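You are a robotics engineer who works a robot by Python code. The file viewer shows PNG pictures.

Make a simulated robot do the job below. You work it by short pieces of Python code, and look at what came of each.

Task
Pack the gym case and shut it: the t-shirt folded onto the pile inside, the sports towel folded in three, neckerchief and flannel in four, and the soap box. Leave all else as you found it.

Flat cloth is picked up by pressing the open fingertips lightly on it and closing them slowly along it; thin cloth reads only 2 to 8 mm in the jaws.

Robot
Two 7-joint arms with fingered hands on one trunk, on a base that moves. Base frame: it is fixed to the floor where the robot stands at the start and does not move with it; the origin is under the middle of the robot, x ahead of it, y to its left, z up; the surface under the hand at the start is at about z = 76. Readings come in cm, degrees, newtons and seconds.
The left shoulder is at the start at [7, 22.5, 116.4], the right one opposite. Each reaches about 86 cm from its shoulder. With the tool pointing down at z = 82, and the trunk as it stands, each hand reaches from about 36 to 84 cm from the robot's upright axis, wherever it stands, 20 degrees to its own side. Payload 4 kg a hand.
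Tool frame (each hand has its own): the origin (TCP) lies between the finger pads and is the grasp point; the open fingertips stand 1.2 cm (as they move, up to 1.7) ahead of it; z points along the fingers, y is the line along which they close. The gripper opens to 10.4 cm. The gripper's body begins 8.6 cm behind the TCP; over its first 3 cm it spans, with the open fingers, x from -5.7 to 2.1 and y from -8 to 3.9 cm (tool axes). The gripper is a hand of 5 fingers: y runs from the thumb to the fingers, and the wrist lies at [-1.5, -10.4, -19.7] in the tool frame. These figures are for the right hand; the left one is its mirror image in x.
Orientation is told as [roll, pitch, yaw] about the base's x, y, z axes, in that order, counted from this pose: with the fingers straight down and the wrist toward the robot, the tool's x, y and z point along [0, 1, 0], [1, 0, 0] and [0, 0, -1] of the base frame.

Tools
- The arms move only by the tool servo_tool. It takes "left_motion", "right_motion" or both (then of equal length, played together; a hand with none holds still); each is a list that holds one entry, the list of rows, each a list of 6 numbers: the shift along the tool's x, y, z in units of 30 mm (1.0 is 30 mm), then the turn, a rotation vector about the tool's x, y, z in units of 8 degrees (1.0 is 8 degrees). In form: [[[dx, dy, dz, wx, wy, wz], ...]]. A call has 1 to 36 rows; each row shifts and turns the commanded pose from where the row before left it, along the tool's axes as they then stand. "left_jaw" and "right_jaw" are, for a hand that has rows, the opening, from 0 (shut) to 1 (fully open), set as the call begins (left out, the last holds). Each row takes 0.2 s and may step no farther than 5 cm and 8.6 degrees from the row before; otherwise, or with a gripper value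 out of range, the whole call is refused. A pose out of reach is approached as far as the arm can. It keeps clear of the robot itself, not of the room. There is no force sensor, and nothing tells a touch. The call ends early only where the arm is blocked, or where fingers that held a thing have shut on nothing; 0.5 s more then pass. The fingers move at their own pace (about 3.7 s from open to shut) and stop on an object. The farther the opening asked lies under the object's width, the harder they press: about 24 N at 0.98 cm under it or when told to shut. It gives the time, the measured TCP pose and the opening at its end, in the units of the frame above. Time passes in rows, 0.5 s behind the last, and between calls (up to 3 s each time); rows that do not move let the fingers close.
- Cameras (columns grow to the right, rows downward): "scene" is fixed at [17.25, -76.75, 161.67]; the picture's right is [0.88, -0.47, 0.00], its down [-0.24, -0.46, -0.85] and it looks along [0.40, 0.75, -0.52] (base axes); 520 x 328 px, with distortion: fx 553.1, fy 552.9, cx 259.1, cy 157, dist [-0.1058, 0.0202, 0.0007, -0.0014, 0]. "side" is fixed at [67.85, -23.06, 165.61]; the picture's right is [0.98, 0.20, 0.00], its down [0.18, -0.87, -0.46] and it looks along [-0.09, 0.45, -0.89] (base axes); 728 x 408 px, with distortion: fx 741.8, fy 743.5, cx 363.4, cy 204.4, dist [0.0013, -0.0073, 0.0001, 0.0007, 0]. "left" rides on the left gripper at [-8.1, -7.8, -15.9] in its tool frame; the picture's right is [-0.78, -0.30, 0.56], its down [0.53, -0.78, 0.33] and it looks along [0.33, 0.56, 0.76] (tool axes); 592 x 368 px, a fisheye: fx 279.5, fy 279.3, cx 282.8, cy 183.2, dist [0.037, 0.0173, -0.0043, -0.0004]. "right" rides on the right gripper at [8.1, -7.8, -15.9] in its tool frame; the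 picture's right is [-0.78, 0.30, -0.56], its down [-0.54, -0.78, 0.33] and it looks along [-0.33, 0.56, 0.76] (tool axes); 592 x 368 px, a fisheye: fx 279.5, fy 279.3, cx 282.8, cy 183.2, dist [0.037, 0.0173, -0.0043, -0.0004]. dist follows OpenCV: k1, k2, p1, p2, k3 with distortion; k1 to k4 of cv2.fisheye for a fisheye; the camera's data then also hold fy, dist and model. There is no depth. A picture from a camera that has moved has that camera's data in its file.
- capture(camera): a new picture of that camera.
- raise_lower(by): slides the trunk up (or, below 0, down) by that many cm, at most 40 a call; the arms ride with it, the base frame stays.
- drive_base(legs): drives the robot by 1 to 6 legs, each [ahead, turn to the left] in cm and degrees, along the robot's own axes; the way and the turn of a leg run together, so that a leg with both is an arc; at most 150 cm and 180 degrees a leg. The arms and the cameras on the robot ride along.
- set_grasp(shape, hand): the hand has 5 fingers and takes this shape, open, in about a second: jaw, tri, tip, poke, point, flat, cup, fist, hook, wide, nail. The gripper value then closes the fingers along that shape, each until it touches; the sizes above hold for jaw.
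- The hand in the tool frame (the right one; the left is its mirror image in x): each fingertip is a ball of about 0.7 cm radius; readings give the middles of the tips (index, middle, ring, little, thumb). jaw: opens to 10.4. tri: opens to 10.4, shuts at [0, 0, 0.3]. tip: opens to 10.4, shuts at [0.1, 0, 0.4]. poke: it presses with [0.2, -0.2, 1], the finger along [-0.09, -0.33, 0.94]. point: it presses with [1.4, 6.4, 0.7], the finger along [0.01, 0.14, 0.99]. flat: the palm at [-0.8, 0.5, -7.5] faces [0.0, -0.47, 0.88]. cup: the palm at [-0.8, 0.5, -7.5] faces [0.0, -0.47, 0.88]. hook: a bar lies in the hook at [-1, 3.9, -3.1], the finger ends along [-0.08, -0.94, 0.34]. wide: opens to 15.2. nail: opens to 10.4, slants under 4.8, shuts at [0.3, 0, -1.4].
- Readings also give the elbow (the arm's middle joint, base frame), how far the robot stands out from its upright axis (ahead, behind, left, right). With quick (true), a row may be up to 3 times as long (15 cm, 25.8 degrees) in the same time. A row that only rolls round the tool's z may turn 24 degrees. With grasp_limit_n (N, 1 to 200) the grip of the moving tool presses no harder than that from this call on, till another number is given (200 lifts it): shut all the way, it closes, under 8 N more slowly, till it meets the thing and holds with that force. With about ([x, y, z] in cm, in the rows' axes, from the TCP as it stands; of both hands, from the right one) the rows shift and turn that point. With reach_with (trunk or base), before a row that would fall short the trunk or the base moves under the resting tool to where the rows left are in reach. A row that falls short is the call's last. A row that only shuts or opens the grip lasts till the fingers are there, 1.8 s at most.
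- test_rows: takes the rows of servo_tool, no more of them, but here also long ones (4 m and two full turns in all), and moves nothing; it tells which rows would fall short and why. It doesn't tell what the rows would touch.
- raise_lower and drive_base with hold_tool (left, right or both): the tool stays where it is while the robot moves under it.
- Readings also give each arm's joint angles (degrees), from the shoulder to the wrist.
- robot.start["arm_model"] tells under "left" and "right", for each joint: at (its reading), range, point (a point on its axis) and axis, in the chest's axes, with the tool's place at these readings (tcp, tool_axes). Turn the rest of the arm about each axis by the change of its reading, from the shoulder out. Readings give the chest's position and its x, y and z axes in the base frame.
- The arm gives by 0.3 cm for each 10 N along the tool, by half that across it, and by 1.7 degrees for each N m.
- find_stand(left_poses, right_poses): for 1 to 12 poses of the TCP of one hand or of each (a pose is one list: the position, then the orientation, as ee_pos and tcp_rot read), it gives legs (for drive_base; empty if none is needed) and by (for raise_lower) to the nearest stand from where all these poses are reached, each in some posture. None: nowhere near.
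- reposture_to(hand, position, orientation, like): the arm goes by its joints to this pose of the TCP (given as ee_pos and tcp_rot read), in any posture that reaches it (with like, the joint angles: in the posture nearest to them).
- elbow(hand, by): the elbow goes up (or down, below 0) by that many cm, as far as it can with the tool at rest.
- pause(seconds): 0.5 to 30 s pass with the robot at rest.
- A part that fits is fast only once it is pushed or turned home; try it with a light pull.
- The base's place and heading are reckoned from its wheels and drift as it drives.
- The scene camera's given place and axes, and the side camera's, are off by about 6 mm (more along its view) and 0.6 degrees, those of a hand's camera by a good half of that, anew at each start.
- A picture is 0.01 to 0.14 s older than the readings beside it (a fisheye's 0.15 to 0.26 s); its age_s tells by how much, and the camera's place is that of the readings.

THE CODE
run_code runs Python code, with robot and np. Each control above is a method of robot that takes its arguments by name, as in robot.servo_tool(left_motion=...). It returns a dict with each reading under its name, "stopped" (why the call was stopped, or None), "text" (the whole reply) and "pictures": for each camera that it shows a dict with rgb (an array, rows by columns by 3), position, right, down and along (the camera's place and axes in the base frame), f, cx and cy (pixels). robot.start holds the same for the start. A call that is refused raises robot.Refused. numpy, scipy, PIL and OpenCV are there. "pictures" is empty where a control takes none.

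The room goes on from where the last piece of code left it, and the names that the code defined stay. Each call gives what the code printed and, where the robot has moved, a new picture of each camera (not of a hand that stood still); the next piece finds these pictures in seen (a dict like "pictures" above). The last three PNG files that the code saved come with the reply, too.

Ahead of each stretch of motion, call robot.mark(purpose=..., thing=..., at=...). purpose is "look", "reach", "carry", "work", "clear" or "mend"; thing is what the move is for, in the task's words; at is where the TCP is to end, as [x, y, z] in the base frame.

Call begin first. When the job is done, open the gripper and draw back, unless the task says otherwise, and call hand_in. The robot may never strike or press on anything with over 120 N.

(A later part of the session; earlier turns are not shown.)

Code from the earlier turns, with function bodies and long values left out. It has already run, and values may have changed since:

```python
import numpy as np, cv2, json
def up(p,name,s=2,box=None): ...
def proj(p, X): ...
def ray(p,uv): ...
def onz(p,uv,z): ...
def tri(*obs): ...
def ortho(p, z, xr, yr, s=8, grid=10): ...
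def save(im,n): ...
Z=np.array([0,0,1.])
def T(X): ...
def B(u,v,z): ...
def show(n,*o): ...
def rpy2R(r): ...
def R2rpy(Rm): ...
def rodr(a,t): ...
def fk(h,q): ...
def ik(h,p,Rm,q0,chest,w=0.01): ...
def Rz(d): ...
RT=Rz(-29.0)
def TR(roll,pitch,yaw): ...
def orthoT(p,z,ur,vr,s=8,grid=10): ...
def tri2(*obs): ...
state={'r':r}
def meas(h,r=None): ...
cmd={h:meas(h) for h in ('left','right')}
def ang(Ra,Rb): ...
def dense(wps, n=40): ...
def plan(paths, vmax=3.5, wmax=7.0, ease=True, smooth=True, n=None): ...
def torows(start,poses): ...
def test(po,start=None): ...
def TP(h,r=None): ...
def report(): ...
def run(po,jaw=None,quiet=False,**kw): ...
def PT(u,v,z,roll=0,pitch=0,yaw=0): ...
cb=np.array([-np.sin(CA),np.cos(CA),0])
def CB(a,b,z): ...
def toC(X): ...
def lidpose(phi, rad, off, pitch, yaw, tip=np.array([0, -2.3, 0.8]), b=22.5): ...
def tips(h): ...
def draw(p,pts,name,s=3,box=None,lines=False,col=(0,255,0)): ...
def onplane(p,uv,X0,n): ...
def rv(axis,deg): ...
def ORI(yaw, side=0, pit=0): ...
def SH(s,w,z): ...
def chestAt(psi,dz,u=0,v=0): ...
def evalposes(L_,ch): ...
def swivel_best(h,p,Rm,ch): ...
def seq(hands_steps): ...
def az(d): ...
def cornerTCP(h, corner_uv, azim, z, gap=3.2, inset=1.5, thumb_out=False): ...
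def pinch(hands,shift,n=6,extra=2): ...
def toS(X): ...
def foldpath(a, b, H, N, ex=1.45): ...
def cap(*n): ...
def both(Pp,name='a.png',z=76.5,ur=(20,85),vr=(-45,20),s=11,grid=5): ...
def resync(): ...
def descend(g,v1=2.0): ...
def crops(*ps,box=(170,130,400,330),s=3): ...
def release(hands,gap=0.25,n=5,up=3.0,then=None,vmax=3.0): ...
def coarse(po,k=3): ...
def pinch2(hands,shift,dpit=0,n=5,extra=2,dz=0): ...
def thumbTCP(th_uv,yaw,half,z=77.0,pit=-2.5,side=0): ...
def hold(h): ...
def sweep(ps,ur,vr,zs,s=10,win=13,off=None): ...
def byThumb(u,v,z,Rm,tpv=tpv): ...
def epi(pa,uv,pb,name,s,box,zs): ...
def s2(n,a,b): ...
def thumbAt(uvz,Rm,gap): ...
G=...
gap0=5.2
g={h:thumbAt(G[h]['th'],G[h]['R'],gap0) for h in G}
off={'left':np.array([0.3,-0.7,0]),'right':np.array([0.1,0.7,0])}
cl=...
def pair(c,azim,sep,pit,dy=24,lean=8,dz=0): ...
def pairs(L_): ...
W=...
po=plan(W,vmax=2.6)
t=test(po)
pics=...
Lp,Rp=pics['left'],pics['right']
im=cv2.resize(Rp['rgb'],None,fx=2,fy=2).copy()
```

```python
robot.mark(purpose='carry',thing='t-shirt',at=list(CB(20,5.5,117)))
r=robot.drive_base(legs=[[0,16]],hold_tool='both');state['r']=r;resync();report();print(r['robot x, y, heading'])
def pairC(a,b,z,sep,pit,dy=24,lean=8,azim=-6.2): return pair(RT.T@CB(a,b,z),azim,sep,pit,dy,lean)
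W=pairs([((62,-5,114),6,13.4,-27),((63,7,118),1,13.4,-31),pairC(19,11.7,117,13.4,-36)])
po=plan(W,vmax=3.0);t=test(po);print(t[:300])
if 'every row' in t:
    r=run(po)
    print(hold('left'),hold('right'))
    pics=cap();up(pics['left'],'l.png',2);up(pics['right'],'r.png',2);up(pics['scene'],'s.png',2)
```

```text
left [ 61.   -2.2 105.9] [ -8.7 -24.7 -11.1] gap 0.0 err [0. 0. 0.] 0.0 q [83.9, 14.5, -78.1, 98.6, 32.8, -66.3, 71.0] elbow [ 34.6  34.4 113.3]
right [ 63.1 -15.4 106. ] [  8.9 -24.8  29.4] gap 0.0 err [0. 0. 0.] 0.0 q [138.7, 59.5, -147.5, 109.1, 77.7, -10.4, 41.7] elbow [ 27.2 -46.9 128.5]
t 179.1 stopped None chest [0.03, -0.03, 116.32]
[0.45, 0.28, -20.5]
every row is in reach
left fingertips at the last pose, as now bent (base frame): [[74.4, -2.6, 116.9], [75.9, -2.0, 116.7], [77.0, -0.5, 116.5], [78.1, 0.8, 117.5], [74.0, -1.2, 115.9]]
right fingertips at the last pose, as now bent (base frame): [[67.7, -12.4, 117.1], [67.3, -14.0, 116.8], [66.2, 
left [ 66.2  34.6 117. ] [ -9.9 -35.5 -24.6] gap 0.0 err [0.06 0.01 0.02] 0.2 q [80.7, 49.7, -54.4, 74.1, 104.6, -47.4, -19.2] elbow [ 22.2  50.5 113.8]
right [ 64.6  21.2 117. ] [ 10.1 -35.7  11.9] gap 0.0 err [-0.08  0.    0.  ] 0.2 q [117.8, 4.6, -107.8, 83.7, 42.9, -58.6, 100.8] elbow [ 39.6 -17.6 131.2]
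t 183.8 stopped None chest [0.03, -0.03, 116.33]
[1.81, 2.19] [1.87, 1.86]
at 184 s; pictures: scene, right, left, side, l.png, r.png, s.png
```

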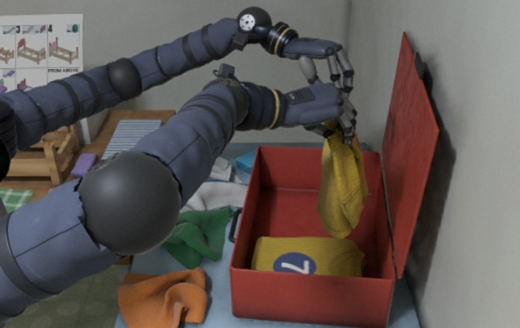

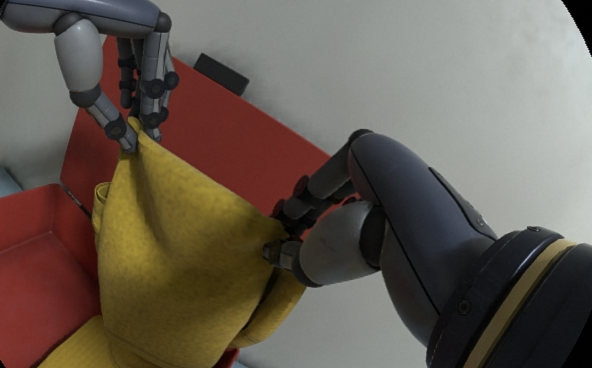

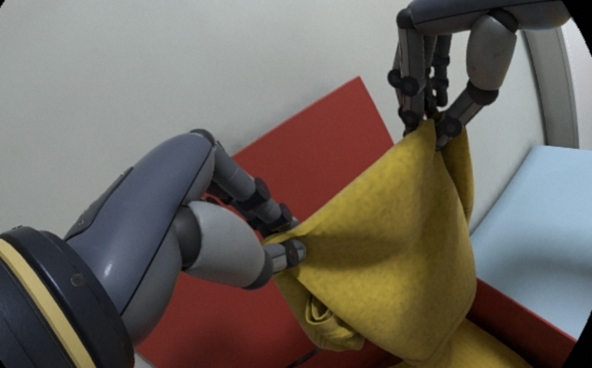

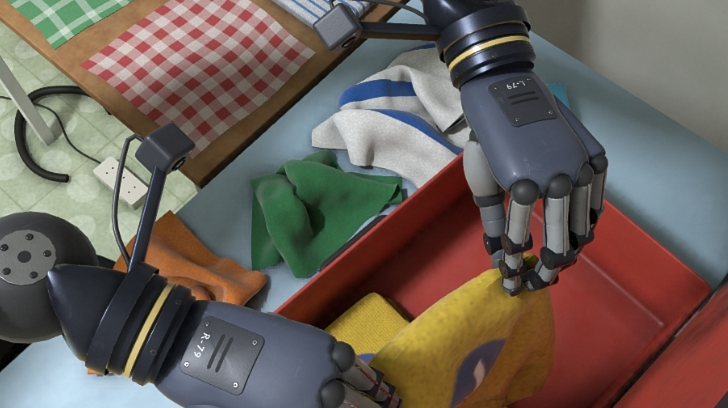

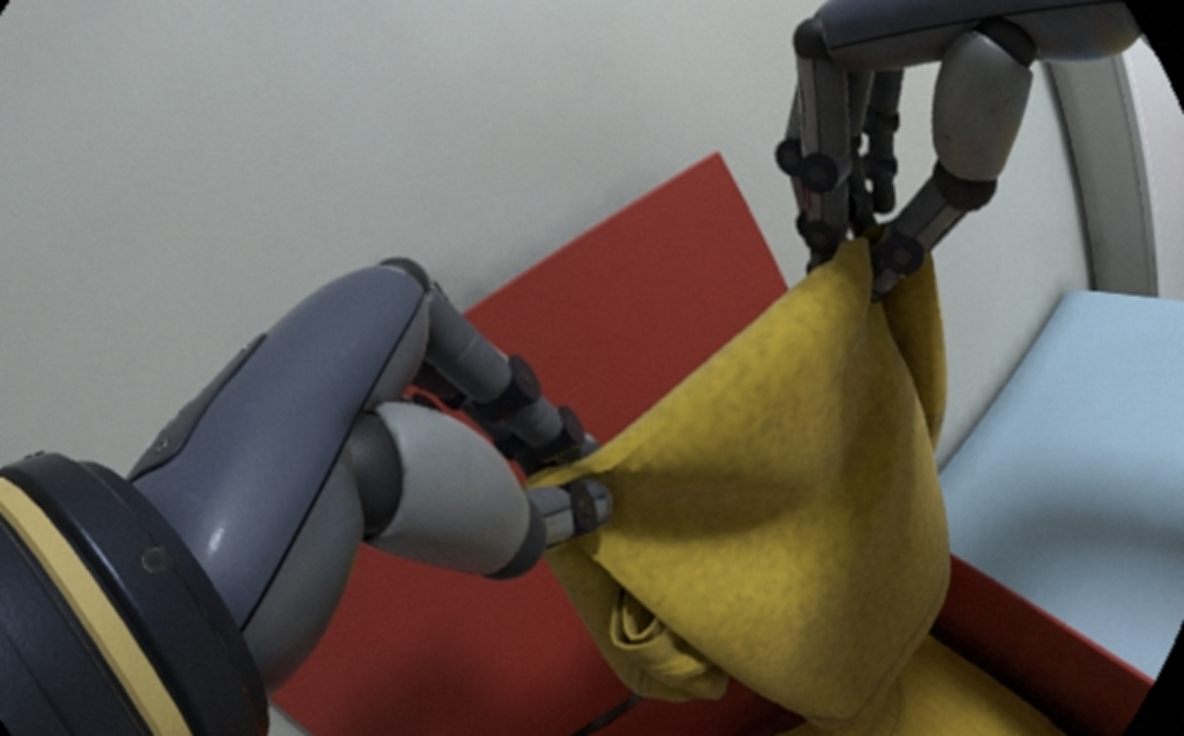

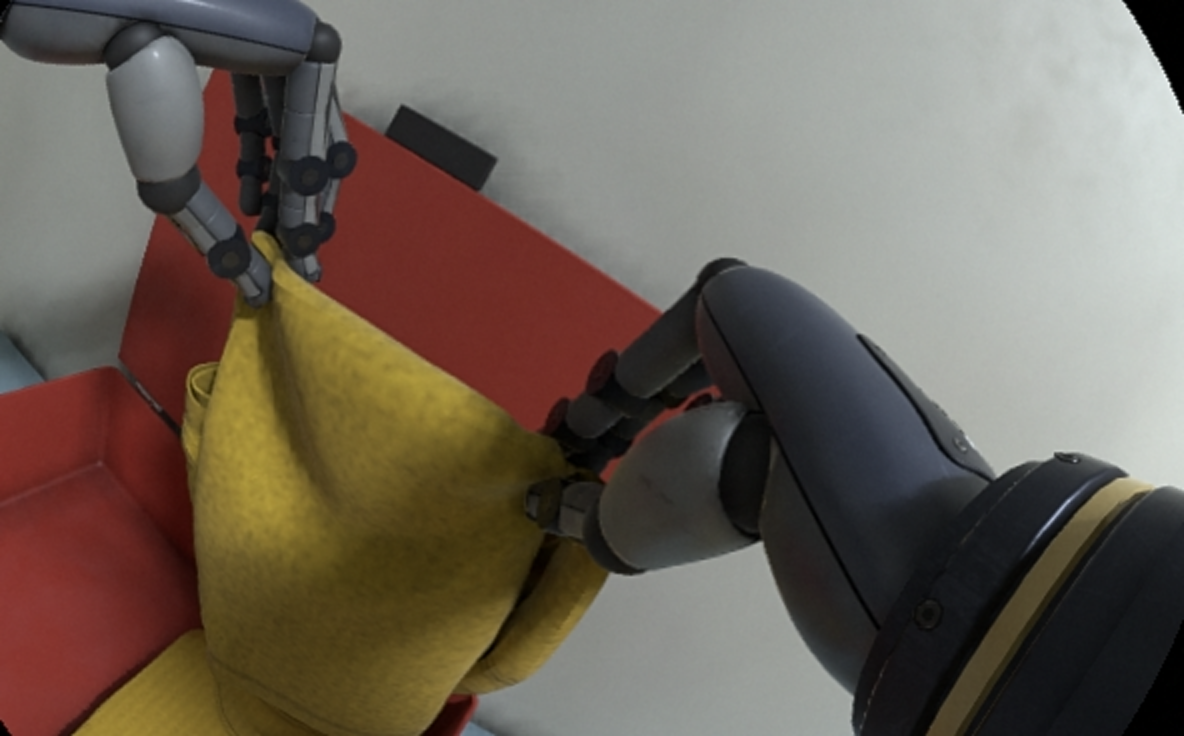

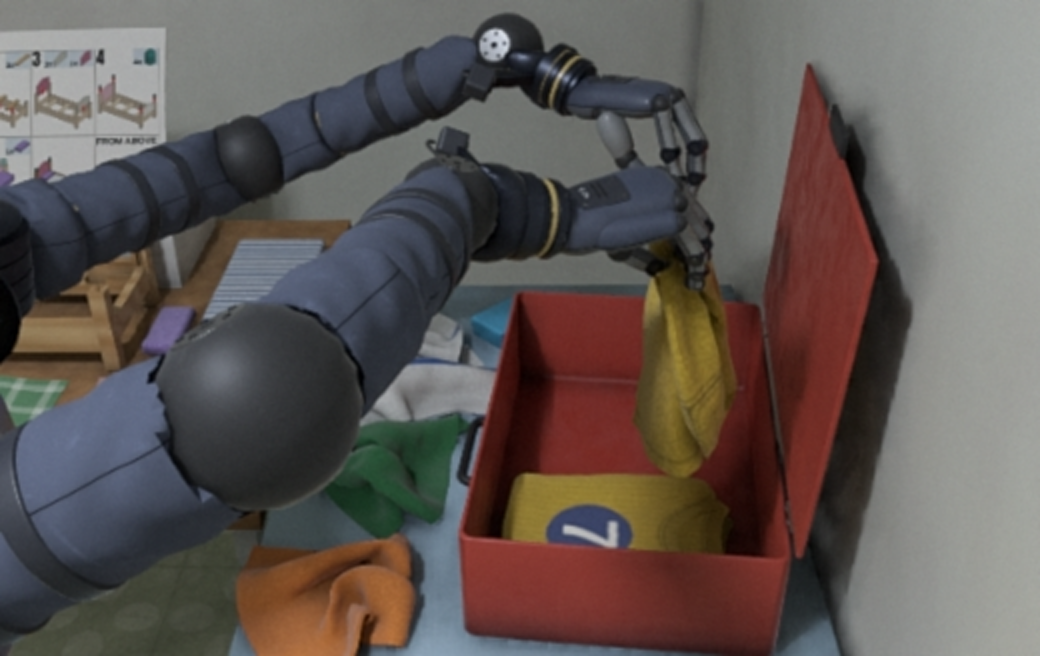

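```python
Sp=pics['scene']
for b in (3,5,8,11):
    print(b,[toC(onplane(Sp,np.array(uv)/2,CB(0,b,90),RT@cb)).tolist() for uv in [(680,476),(637,420),(735,390)]])
def overlay(p,name,s=2):
    im=cv2.resize(p['rgb'],None,fx=s,fy=s,interpolation=cv2.INTER_CUBIC).copy()
    def line(P_,c):
        for A,B_ in zip(P_,P_[1:]+P_[:1]):
            for t in np.linspace(0,1,25):
                X=A+(B_-A)*t
                if (X-np.array(p['position']))@np.array(p['along'])<1: continue
                w=np.array(proj(p,X)).ravel()*s
                if abs(w).max()<3000: cv2.circle(im,(int(w[0]),int(w[1])),1,c,-1)
    line([CB(0,0,90),CB(30.5,0,90),CB(30.5,44.8,90),CB(0,44.8,90)],(0,255,0))
    line([CB(3,2.5,82.3),CB(26,2.5,82.3),CB(26,20.5,82.3),CB(3,20.5,82.3)],(0,255,255))
    save(im,name)
overlay(pics['right'],'r.png');overlay(pics['left'],'l.png');overlay(Sp,'s.png')
```

```text
3 [[20.1, 3.0, 97.4], [15.8, 3.0, 103.3], [24.0, 3.0, 107.3]]
5 [[20.2, 5.0, 95.8], [15.9, 5.0, 101.9], [24.2, 5.0, 105.9]]
8 [[20.4, 8.0, 93.3], [15.9, 8.0, 99.6], [24.6, 8.0, 103.8]]
11 [[20.6, 11.0, 90.9], [15.9, 11.0, 97.4], [24.9, 11.0, 101.7]]
at 184 s; pictures: r.png, l.png, s.png
```

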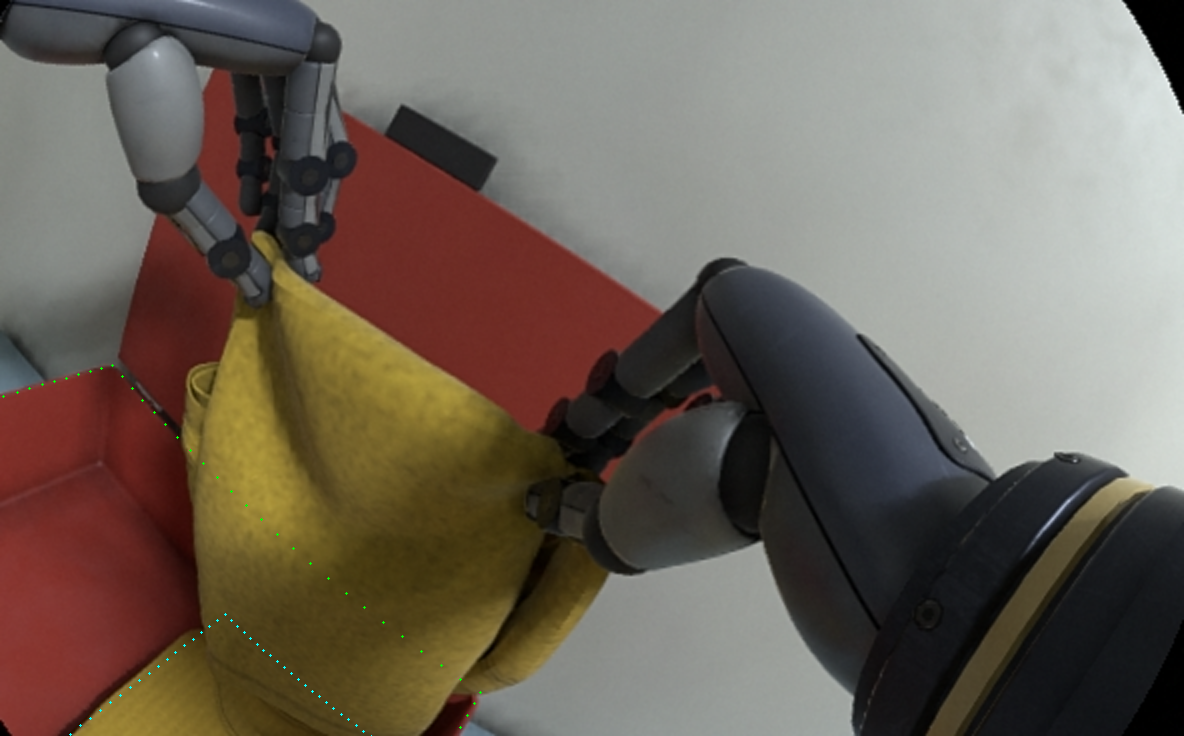

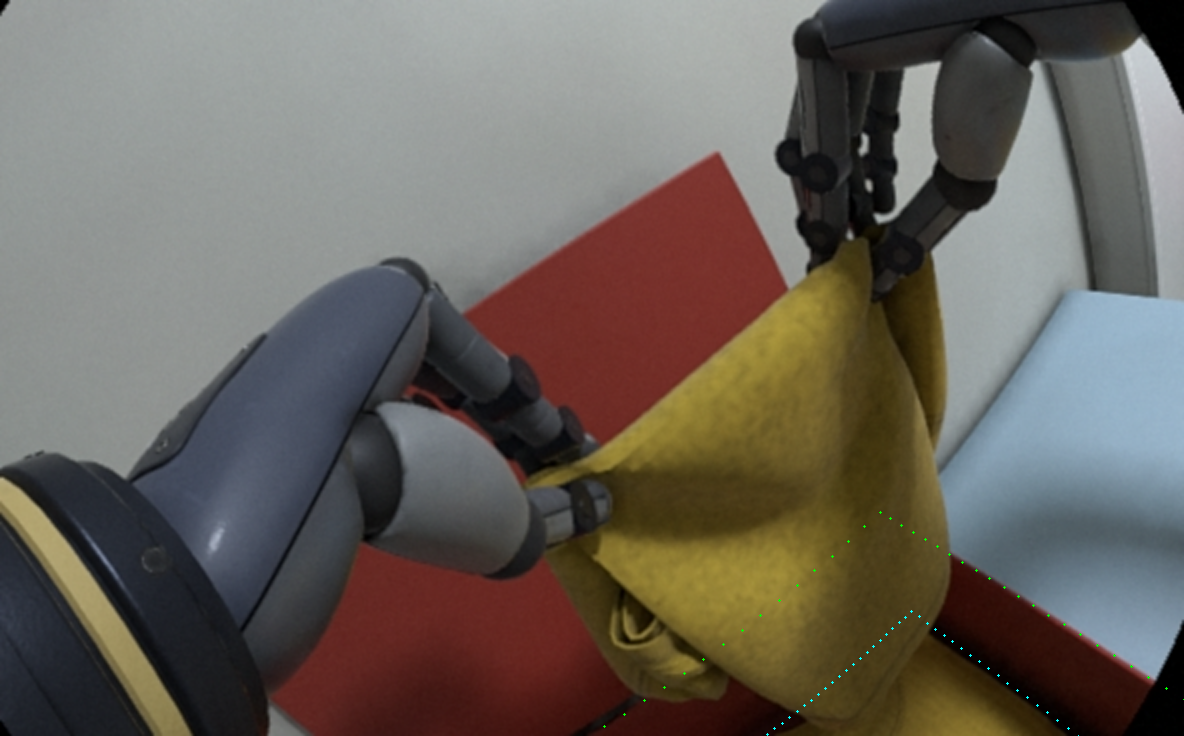

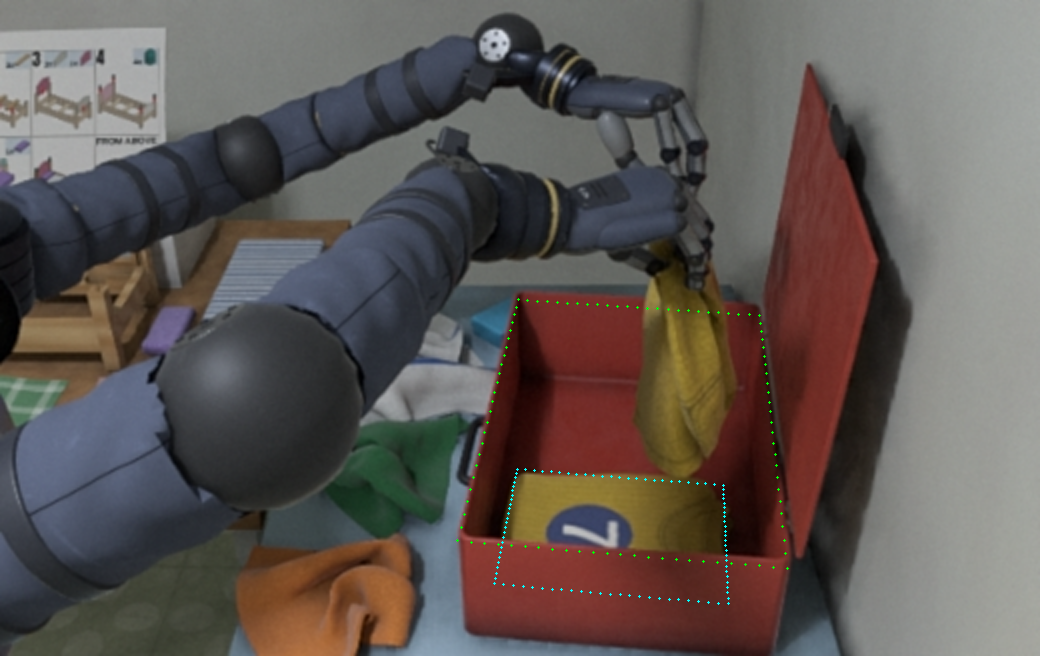

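```python
def pairC2(a,b,z,sep,pit,dy=24,ll=8,lr=8,azim=-6.2):
    c=RT.T@CB(a,b,z);n=az(azim+90)
    return {'left':(RT@(c+n*sep/2),ORI(azim-dy,-ll,pit)),'right':(RT@(c-n*sep/2),ORI(azim+dy,lr,pit))}
W=pairs([pairC2(24.3,12.3,110.5,13.4,-40),pairC2(25.7,12.3,105.3,13.4,-41),pairC2(23,12.3,101.8,13.4,-38),pairC2(16,12.3,96.3,13.4,-30,24,10,6),pairC2(10,12.3,90.7,13.4,-22,24,11,5),pairC2(7.0,12.3,85.6,13.4,-15,24,11,5)])
po=plan(W,vmax=2.2);t=test(po);print(t[:300])
if 'every row' in t:
    robot.mark(purpose='carry',thing='t-shirt',at=list(po['right'][-1][0]))
    r=run(po)
    print(hold('left'),hold('right'))
    pics=cap();up(pics['left'],'l.png',2);up(pics['right'],'r.png',2);up(pics['side'],'s.png',2)
```

```text
every row is in reach
left fingertips at the last pose, as now bent (base frame): [[64.9, 4.8, 85.4], [66.3, 5.6, 85.0], [67.5, 6.9, 85.1], [68.9, 7.9, 86.0], [64.3, 6.5, 84.9]]
right fingertips at the last pose, as now bent (base frame): [[58.1, -5.0, 85.4], [57.7, -6.5, 85.2], [56.7, -8.0, 85.4], 
left [54.3 36.5 85.6] [-11.5 -14.6 -27.3] gap 0.0 err [-0.05  0.05  0.03] 0.2 q [49.7, 61.4, -59.9, 86.8, 106.3, -38.2, -30.4] elbow [ 13.2  53.2 105.9]
right [52.8 23.1 85.7] [  5.1 -15.1  16.5] gap 0.0 err [-0.09  0.02  0.09] 0.2 q [82.4, -1.4, -107.5, 87.4, 27.4, -70.0, 103.4] elbow [ 42.1 -13.7 111.4]
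t 189.8 stopped None chest [0.04, 0.0, 116.35]
[1.81, 2.17] [1.89, 1.94]
at 190 s; pictures: scene, right, left, side, l.png, r.png, s.png
```

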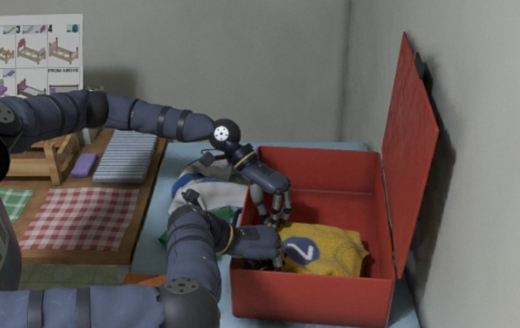

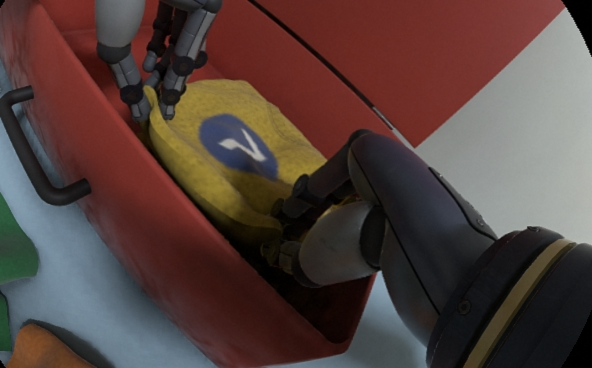

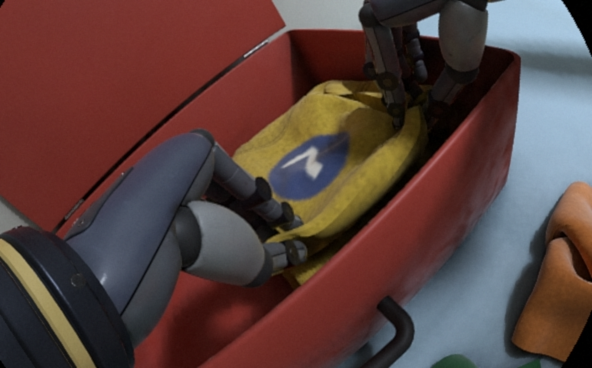

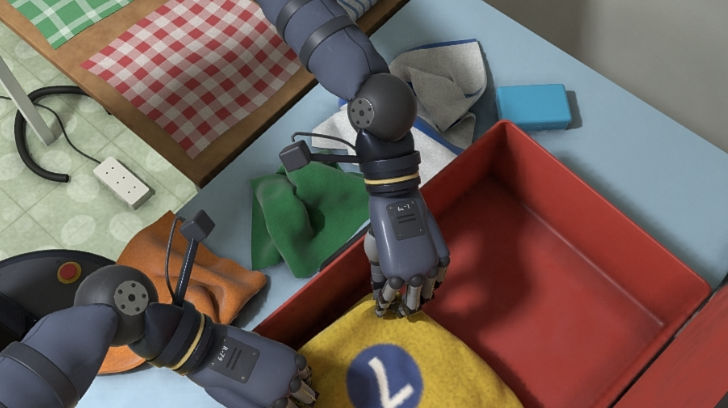

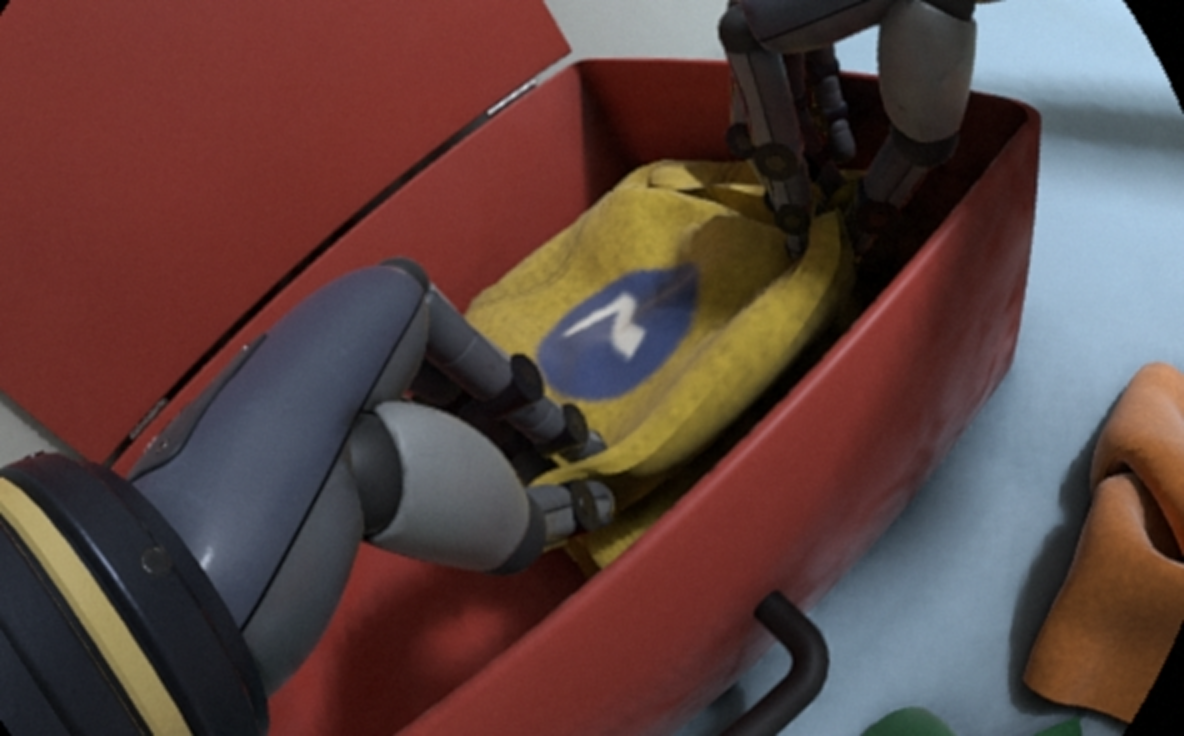

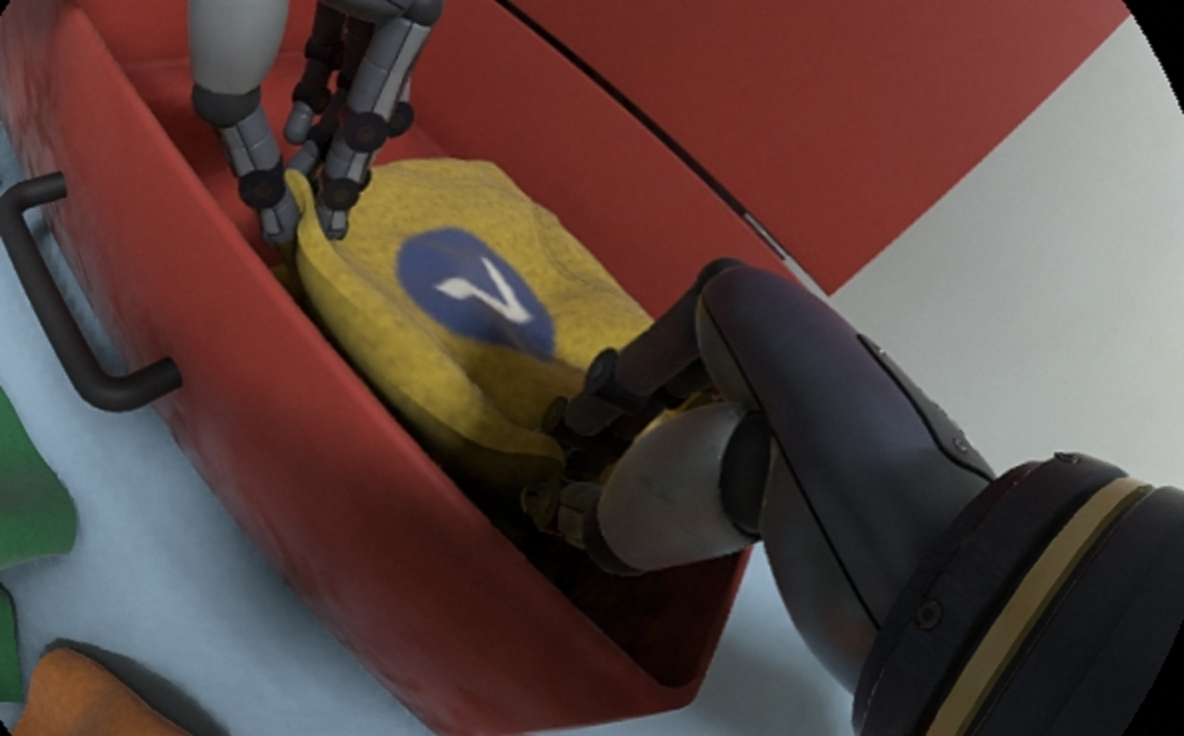

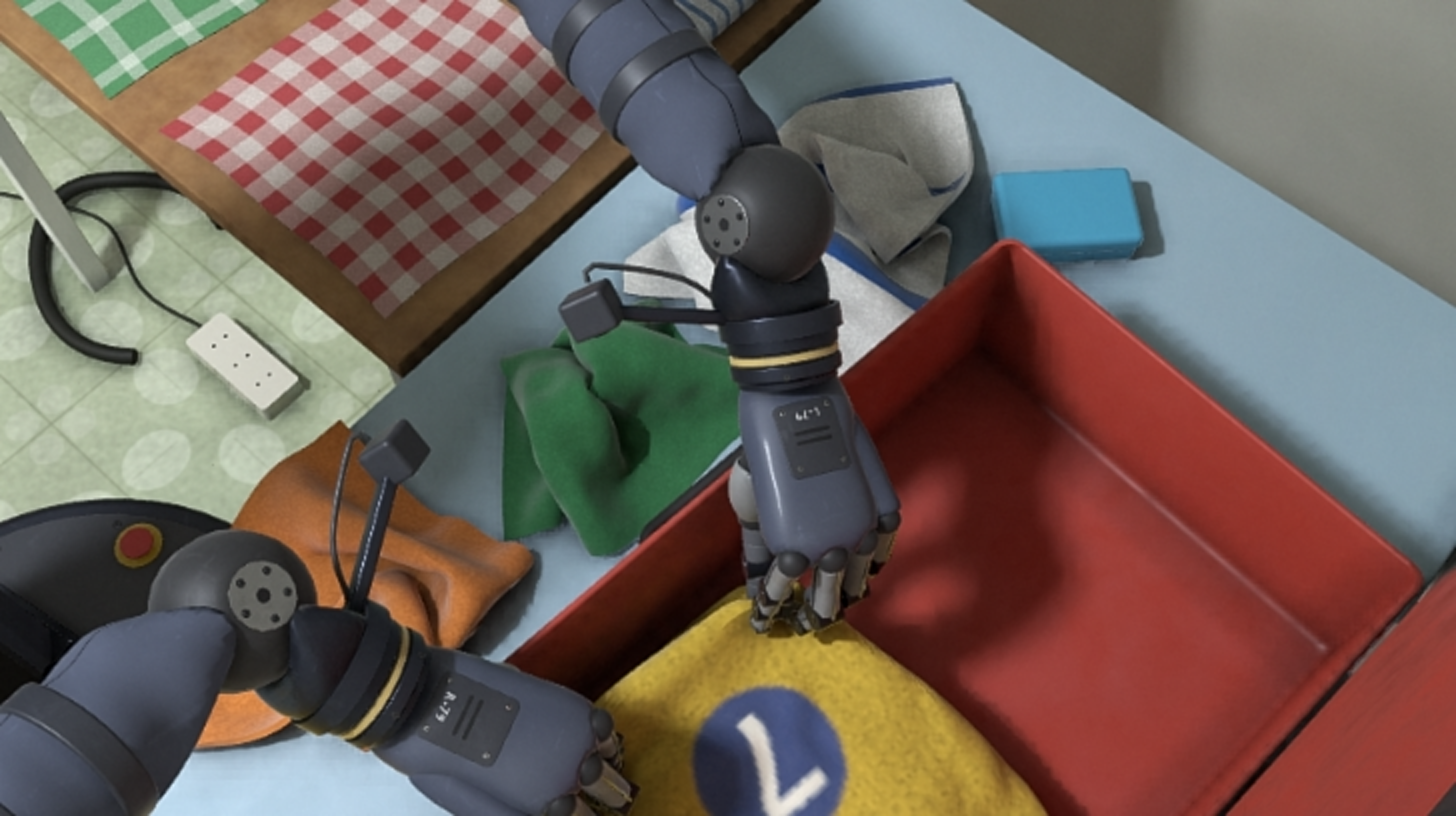

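```python
Lp,Rp,Dp,Sp=pics['left'],pics['right'],pics['side'],pics['scene']
def tc(n,*o):
    X,e=tri(*[(p,np.array(uv)/2) for p,uv in o]);print(n,'case',toC(X),'table',T(X),e);return X
tc('7 foot',(Lp,(627,357)),(Rp,(440,290)),(Dp,(748,720)))
tc('7 corner',(Lp,(628,297)),(Rp,(528,315)),(Dp,(778,812)))
tc('far-left',(Rp,(492,163)),(Sp,(718,462)))
for uv in [(850,620),(950,700),(1045,812)]: print([toC(onz(Dp,np.array(uv)/2,z)).tolist() for z in (83,85)])
for uv in [(372,166),(430,158),(492,163),(555,215),(650,320)]: print([toC(onz(Rp,np.array(uv)/2,z)).tolist() for z in (83,85)])
for uv in [(470,305),(560,235),(640,168),(680,160),(750,162)]: print([toC(onz(Lp,np.array(uv)/2,z)).tolist() for z in (83,85)])
overlay(Sp,'s.png',3);overlay(Dp,'d.png')
```

```text
7 foot case [ 9.8 14.  84.8] table [56.6 31.2 84.8] [0.45, 0.13, 0.36]
7 corner case [14.3 11.5 83.6] table [60.8 28.2 83.6] [0.09, 0.19, 0.12]
far-left case [25.3 22.6 82.9] table [72.8 38.  82.9] [0.79, 0.79]
[[9.1, 22.5, 83.0], [9.5, 21.9, 85.0]]
[[16.4, 23.3, 83.0], [16.6, 22.6, 85.0]]
[[24.2, 22.5, 83.0], [24.3, 21.9, 85.0]]
[[14.5, 23.1, 83.0], [11.9, 21.2, 85.0]]
[[19.0, 22.9, 83.0], [15.9, 21.0, 85.0]]
[[23.8, 21.5, 83.0], [20.1, 19.7, 85.0]]
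[[24.6, 16.1, 83.0], [20.8, 15.0, 85.0]]
[[23.6, 7.1, 83.0], [19.9, 7.1, 85.0]]
[[25.0, 17.1, 83.0], [21.4, 17.3, 85.0]]
[[24.4, 9.9, 83.0], [20.9, 10.9, 85.0]]
[[24.6, 2.5, 83.0], [21.1, 4.4, 85.0]]
[[22.2, 0.9, 83.0], [19.0, 3.0, 85.0]]
[[17.2, -0.4, 83.0], [14.5, 1.8, 85.0]]
at 190 s; pictures: s.png, d.png
```

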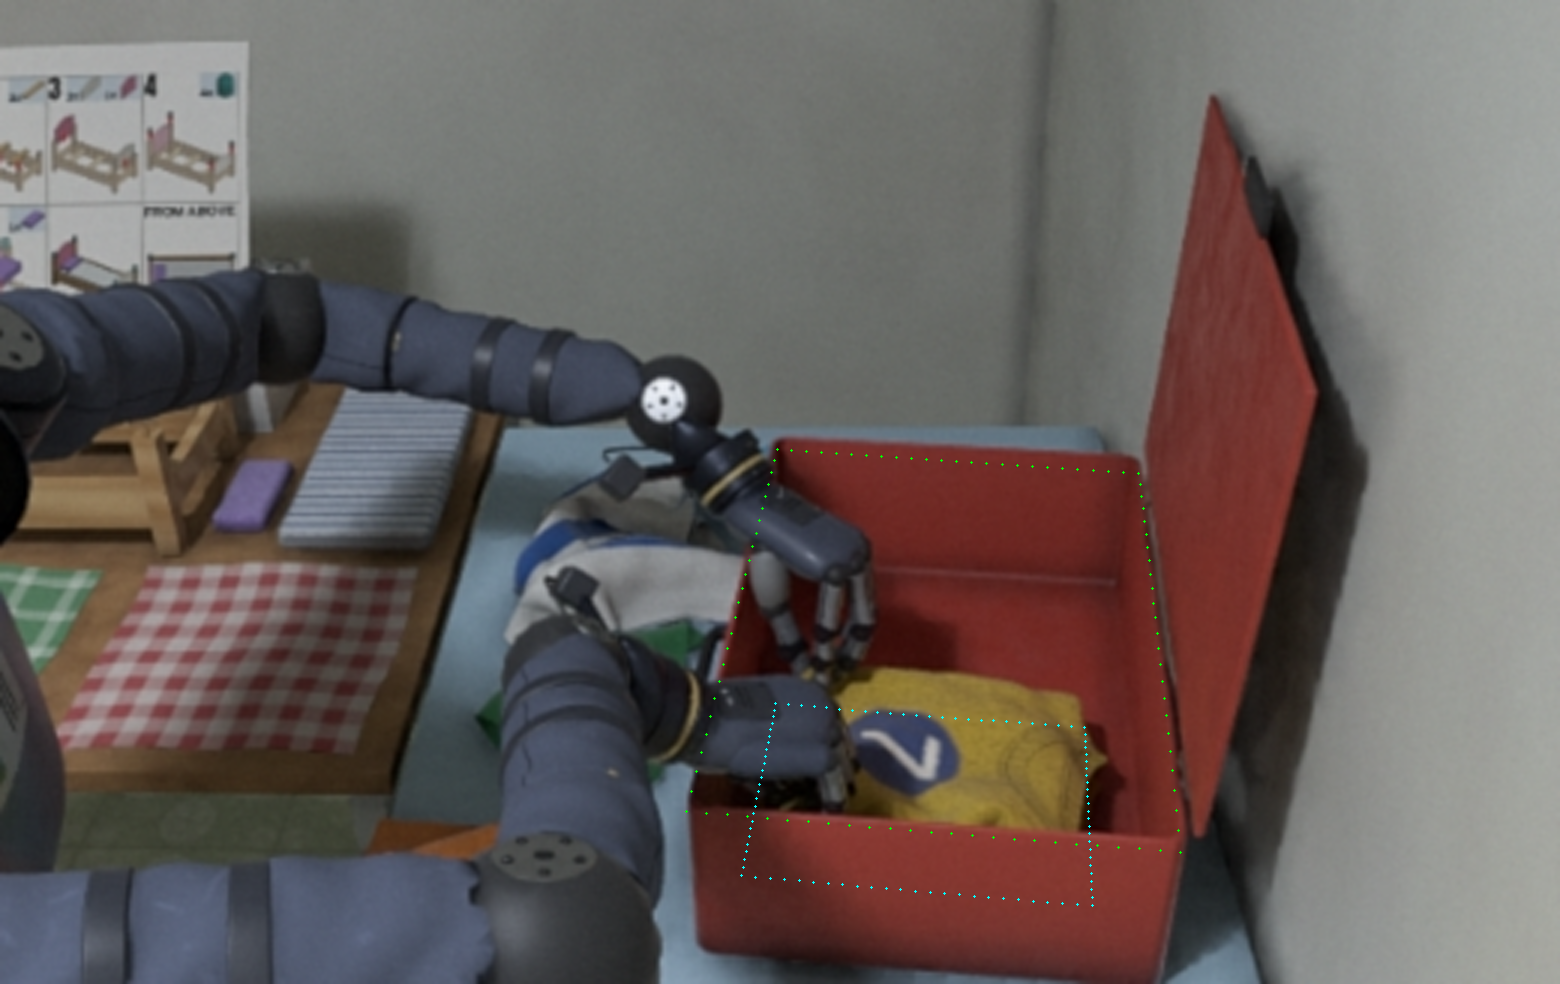

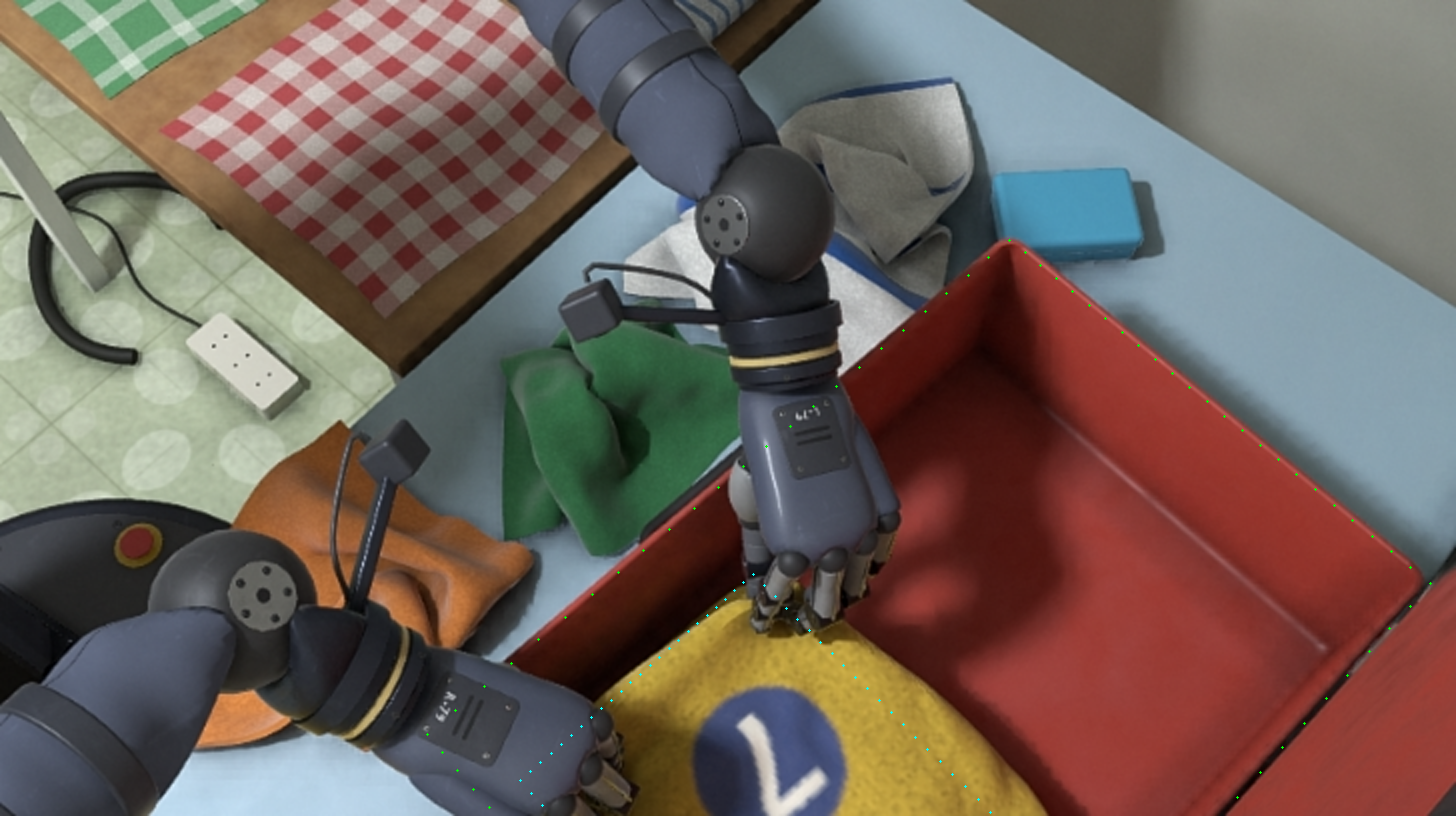

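```python
hs=['left','right']
po={h:[(cmd[h][0]-Z*0.4,cmd[h][1])]*5 for h in hs}
c0=dict(cmd);cmd.update({h:po[h][-1] for h in hs})
p2=plan(pairs([pairC2(6.8,12.3,88.5,13.6,-15,24,11,5),pairC2(6.5,12.3,93,14.5,-15,24,11,5),pairC2(5,12.3,99,20,-15,18,6,4)]),vmax=2.4);cmd.update(c0)
for h in hs: po[h]+=p2[h]
t=test(po);print(t[:100])
if 'every row' in t:
    robot.mark(purpose='clear',thing='t-shirt',at=list(po['right'][-1][0]))
    r=run(po,{h:0.24 for h in hs})
    pics=cap();up(pics['left'],'l.png',2);up(pics['right'],'r.png',2);up(pics['side'],'s.png',2)
```

```text
every row is in reach
left fingertips at the last pose, as now bent (base frame): [[65.1, 8.6, 98.8]
left [52.7 40.  99.1] [ -6.3 -14.9 -22.5] gap 2.62 err [-0.    0.04  0.08] 0.1 q [62.5, 71.9, -57.8, 98.7, 97.3, -46.5, -10.8] elbow [  9.9  55.4 111.7]
right [50.4 20.  99.1] [  4.3 -15.1  11. ] gap 2.41 err [-0.13 -0.02  0.12] 0.4 q [95.4, 2.6, -96.7, 101.0, 41.7, -86.3, 101.7] elbow [ 42.8 -15.9 119.1]
t 193.3 stopped None chest [0.03, -0.0, 116.22]
at 193 s; pictures: scene, right, left, side, l.png, r.png, s.png
```

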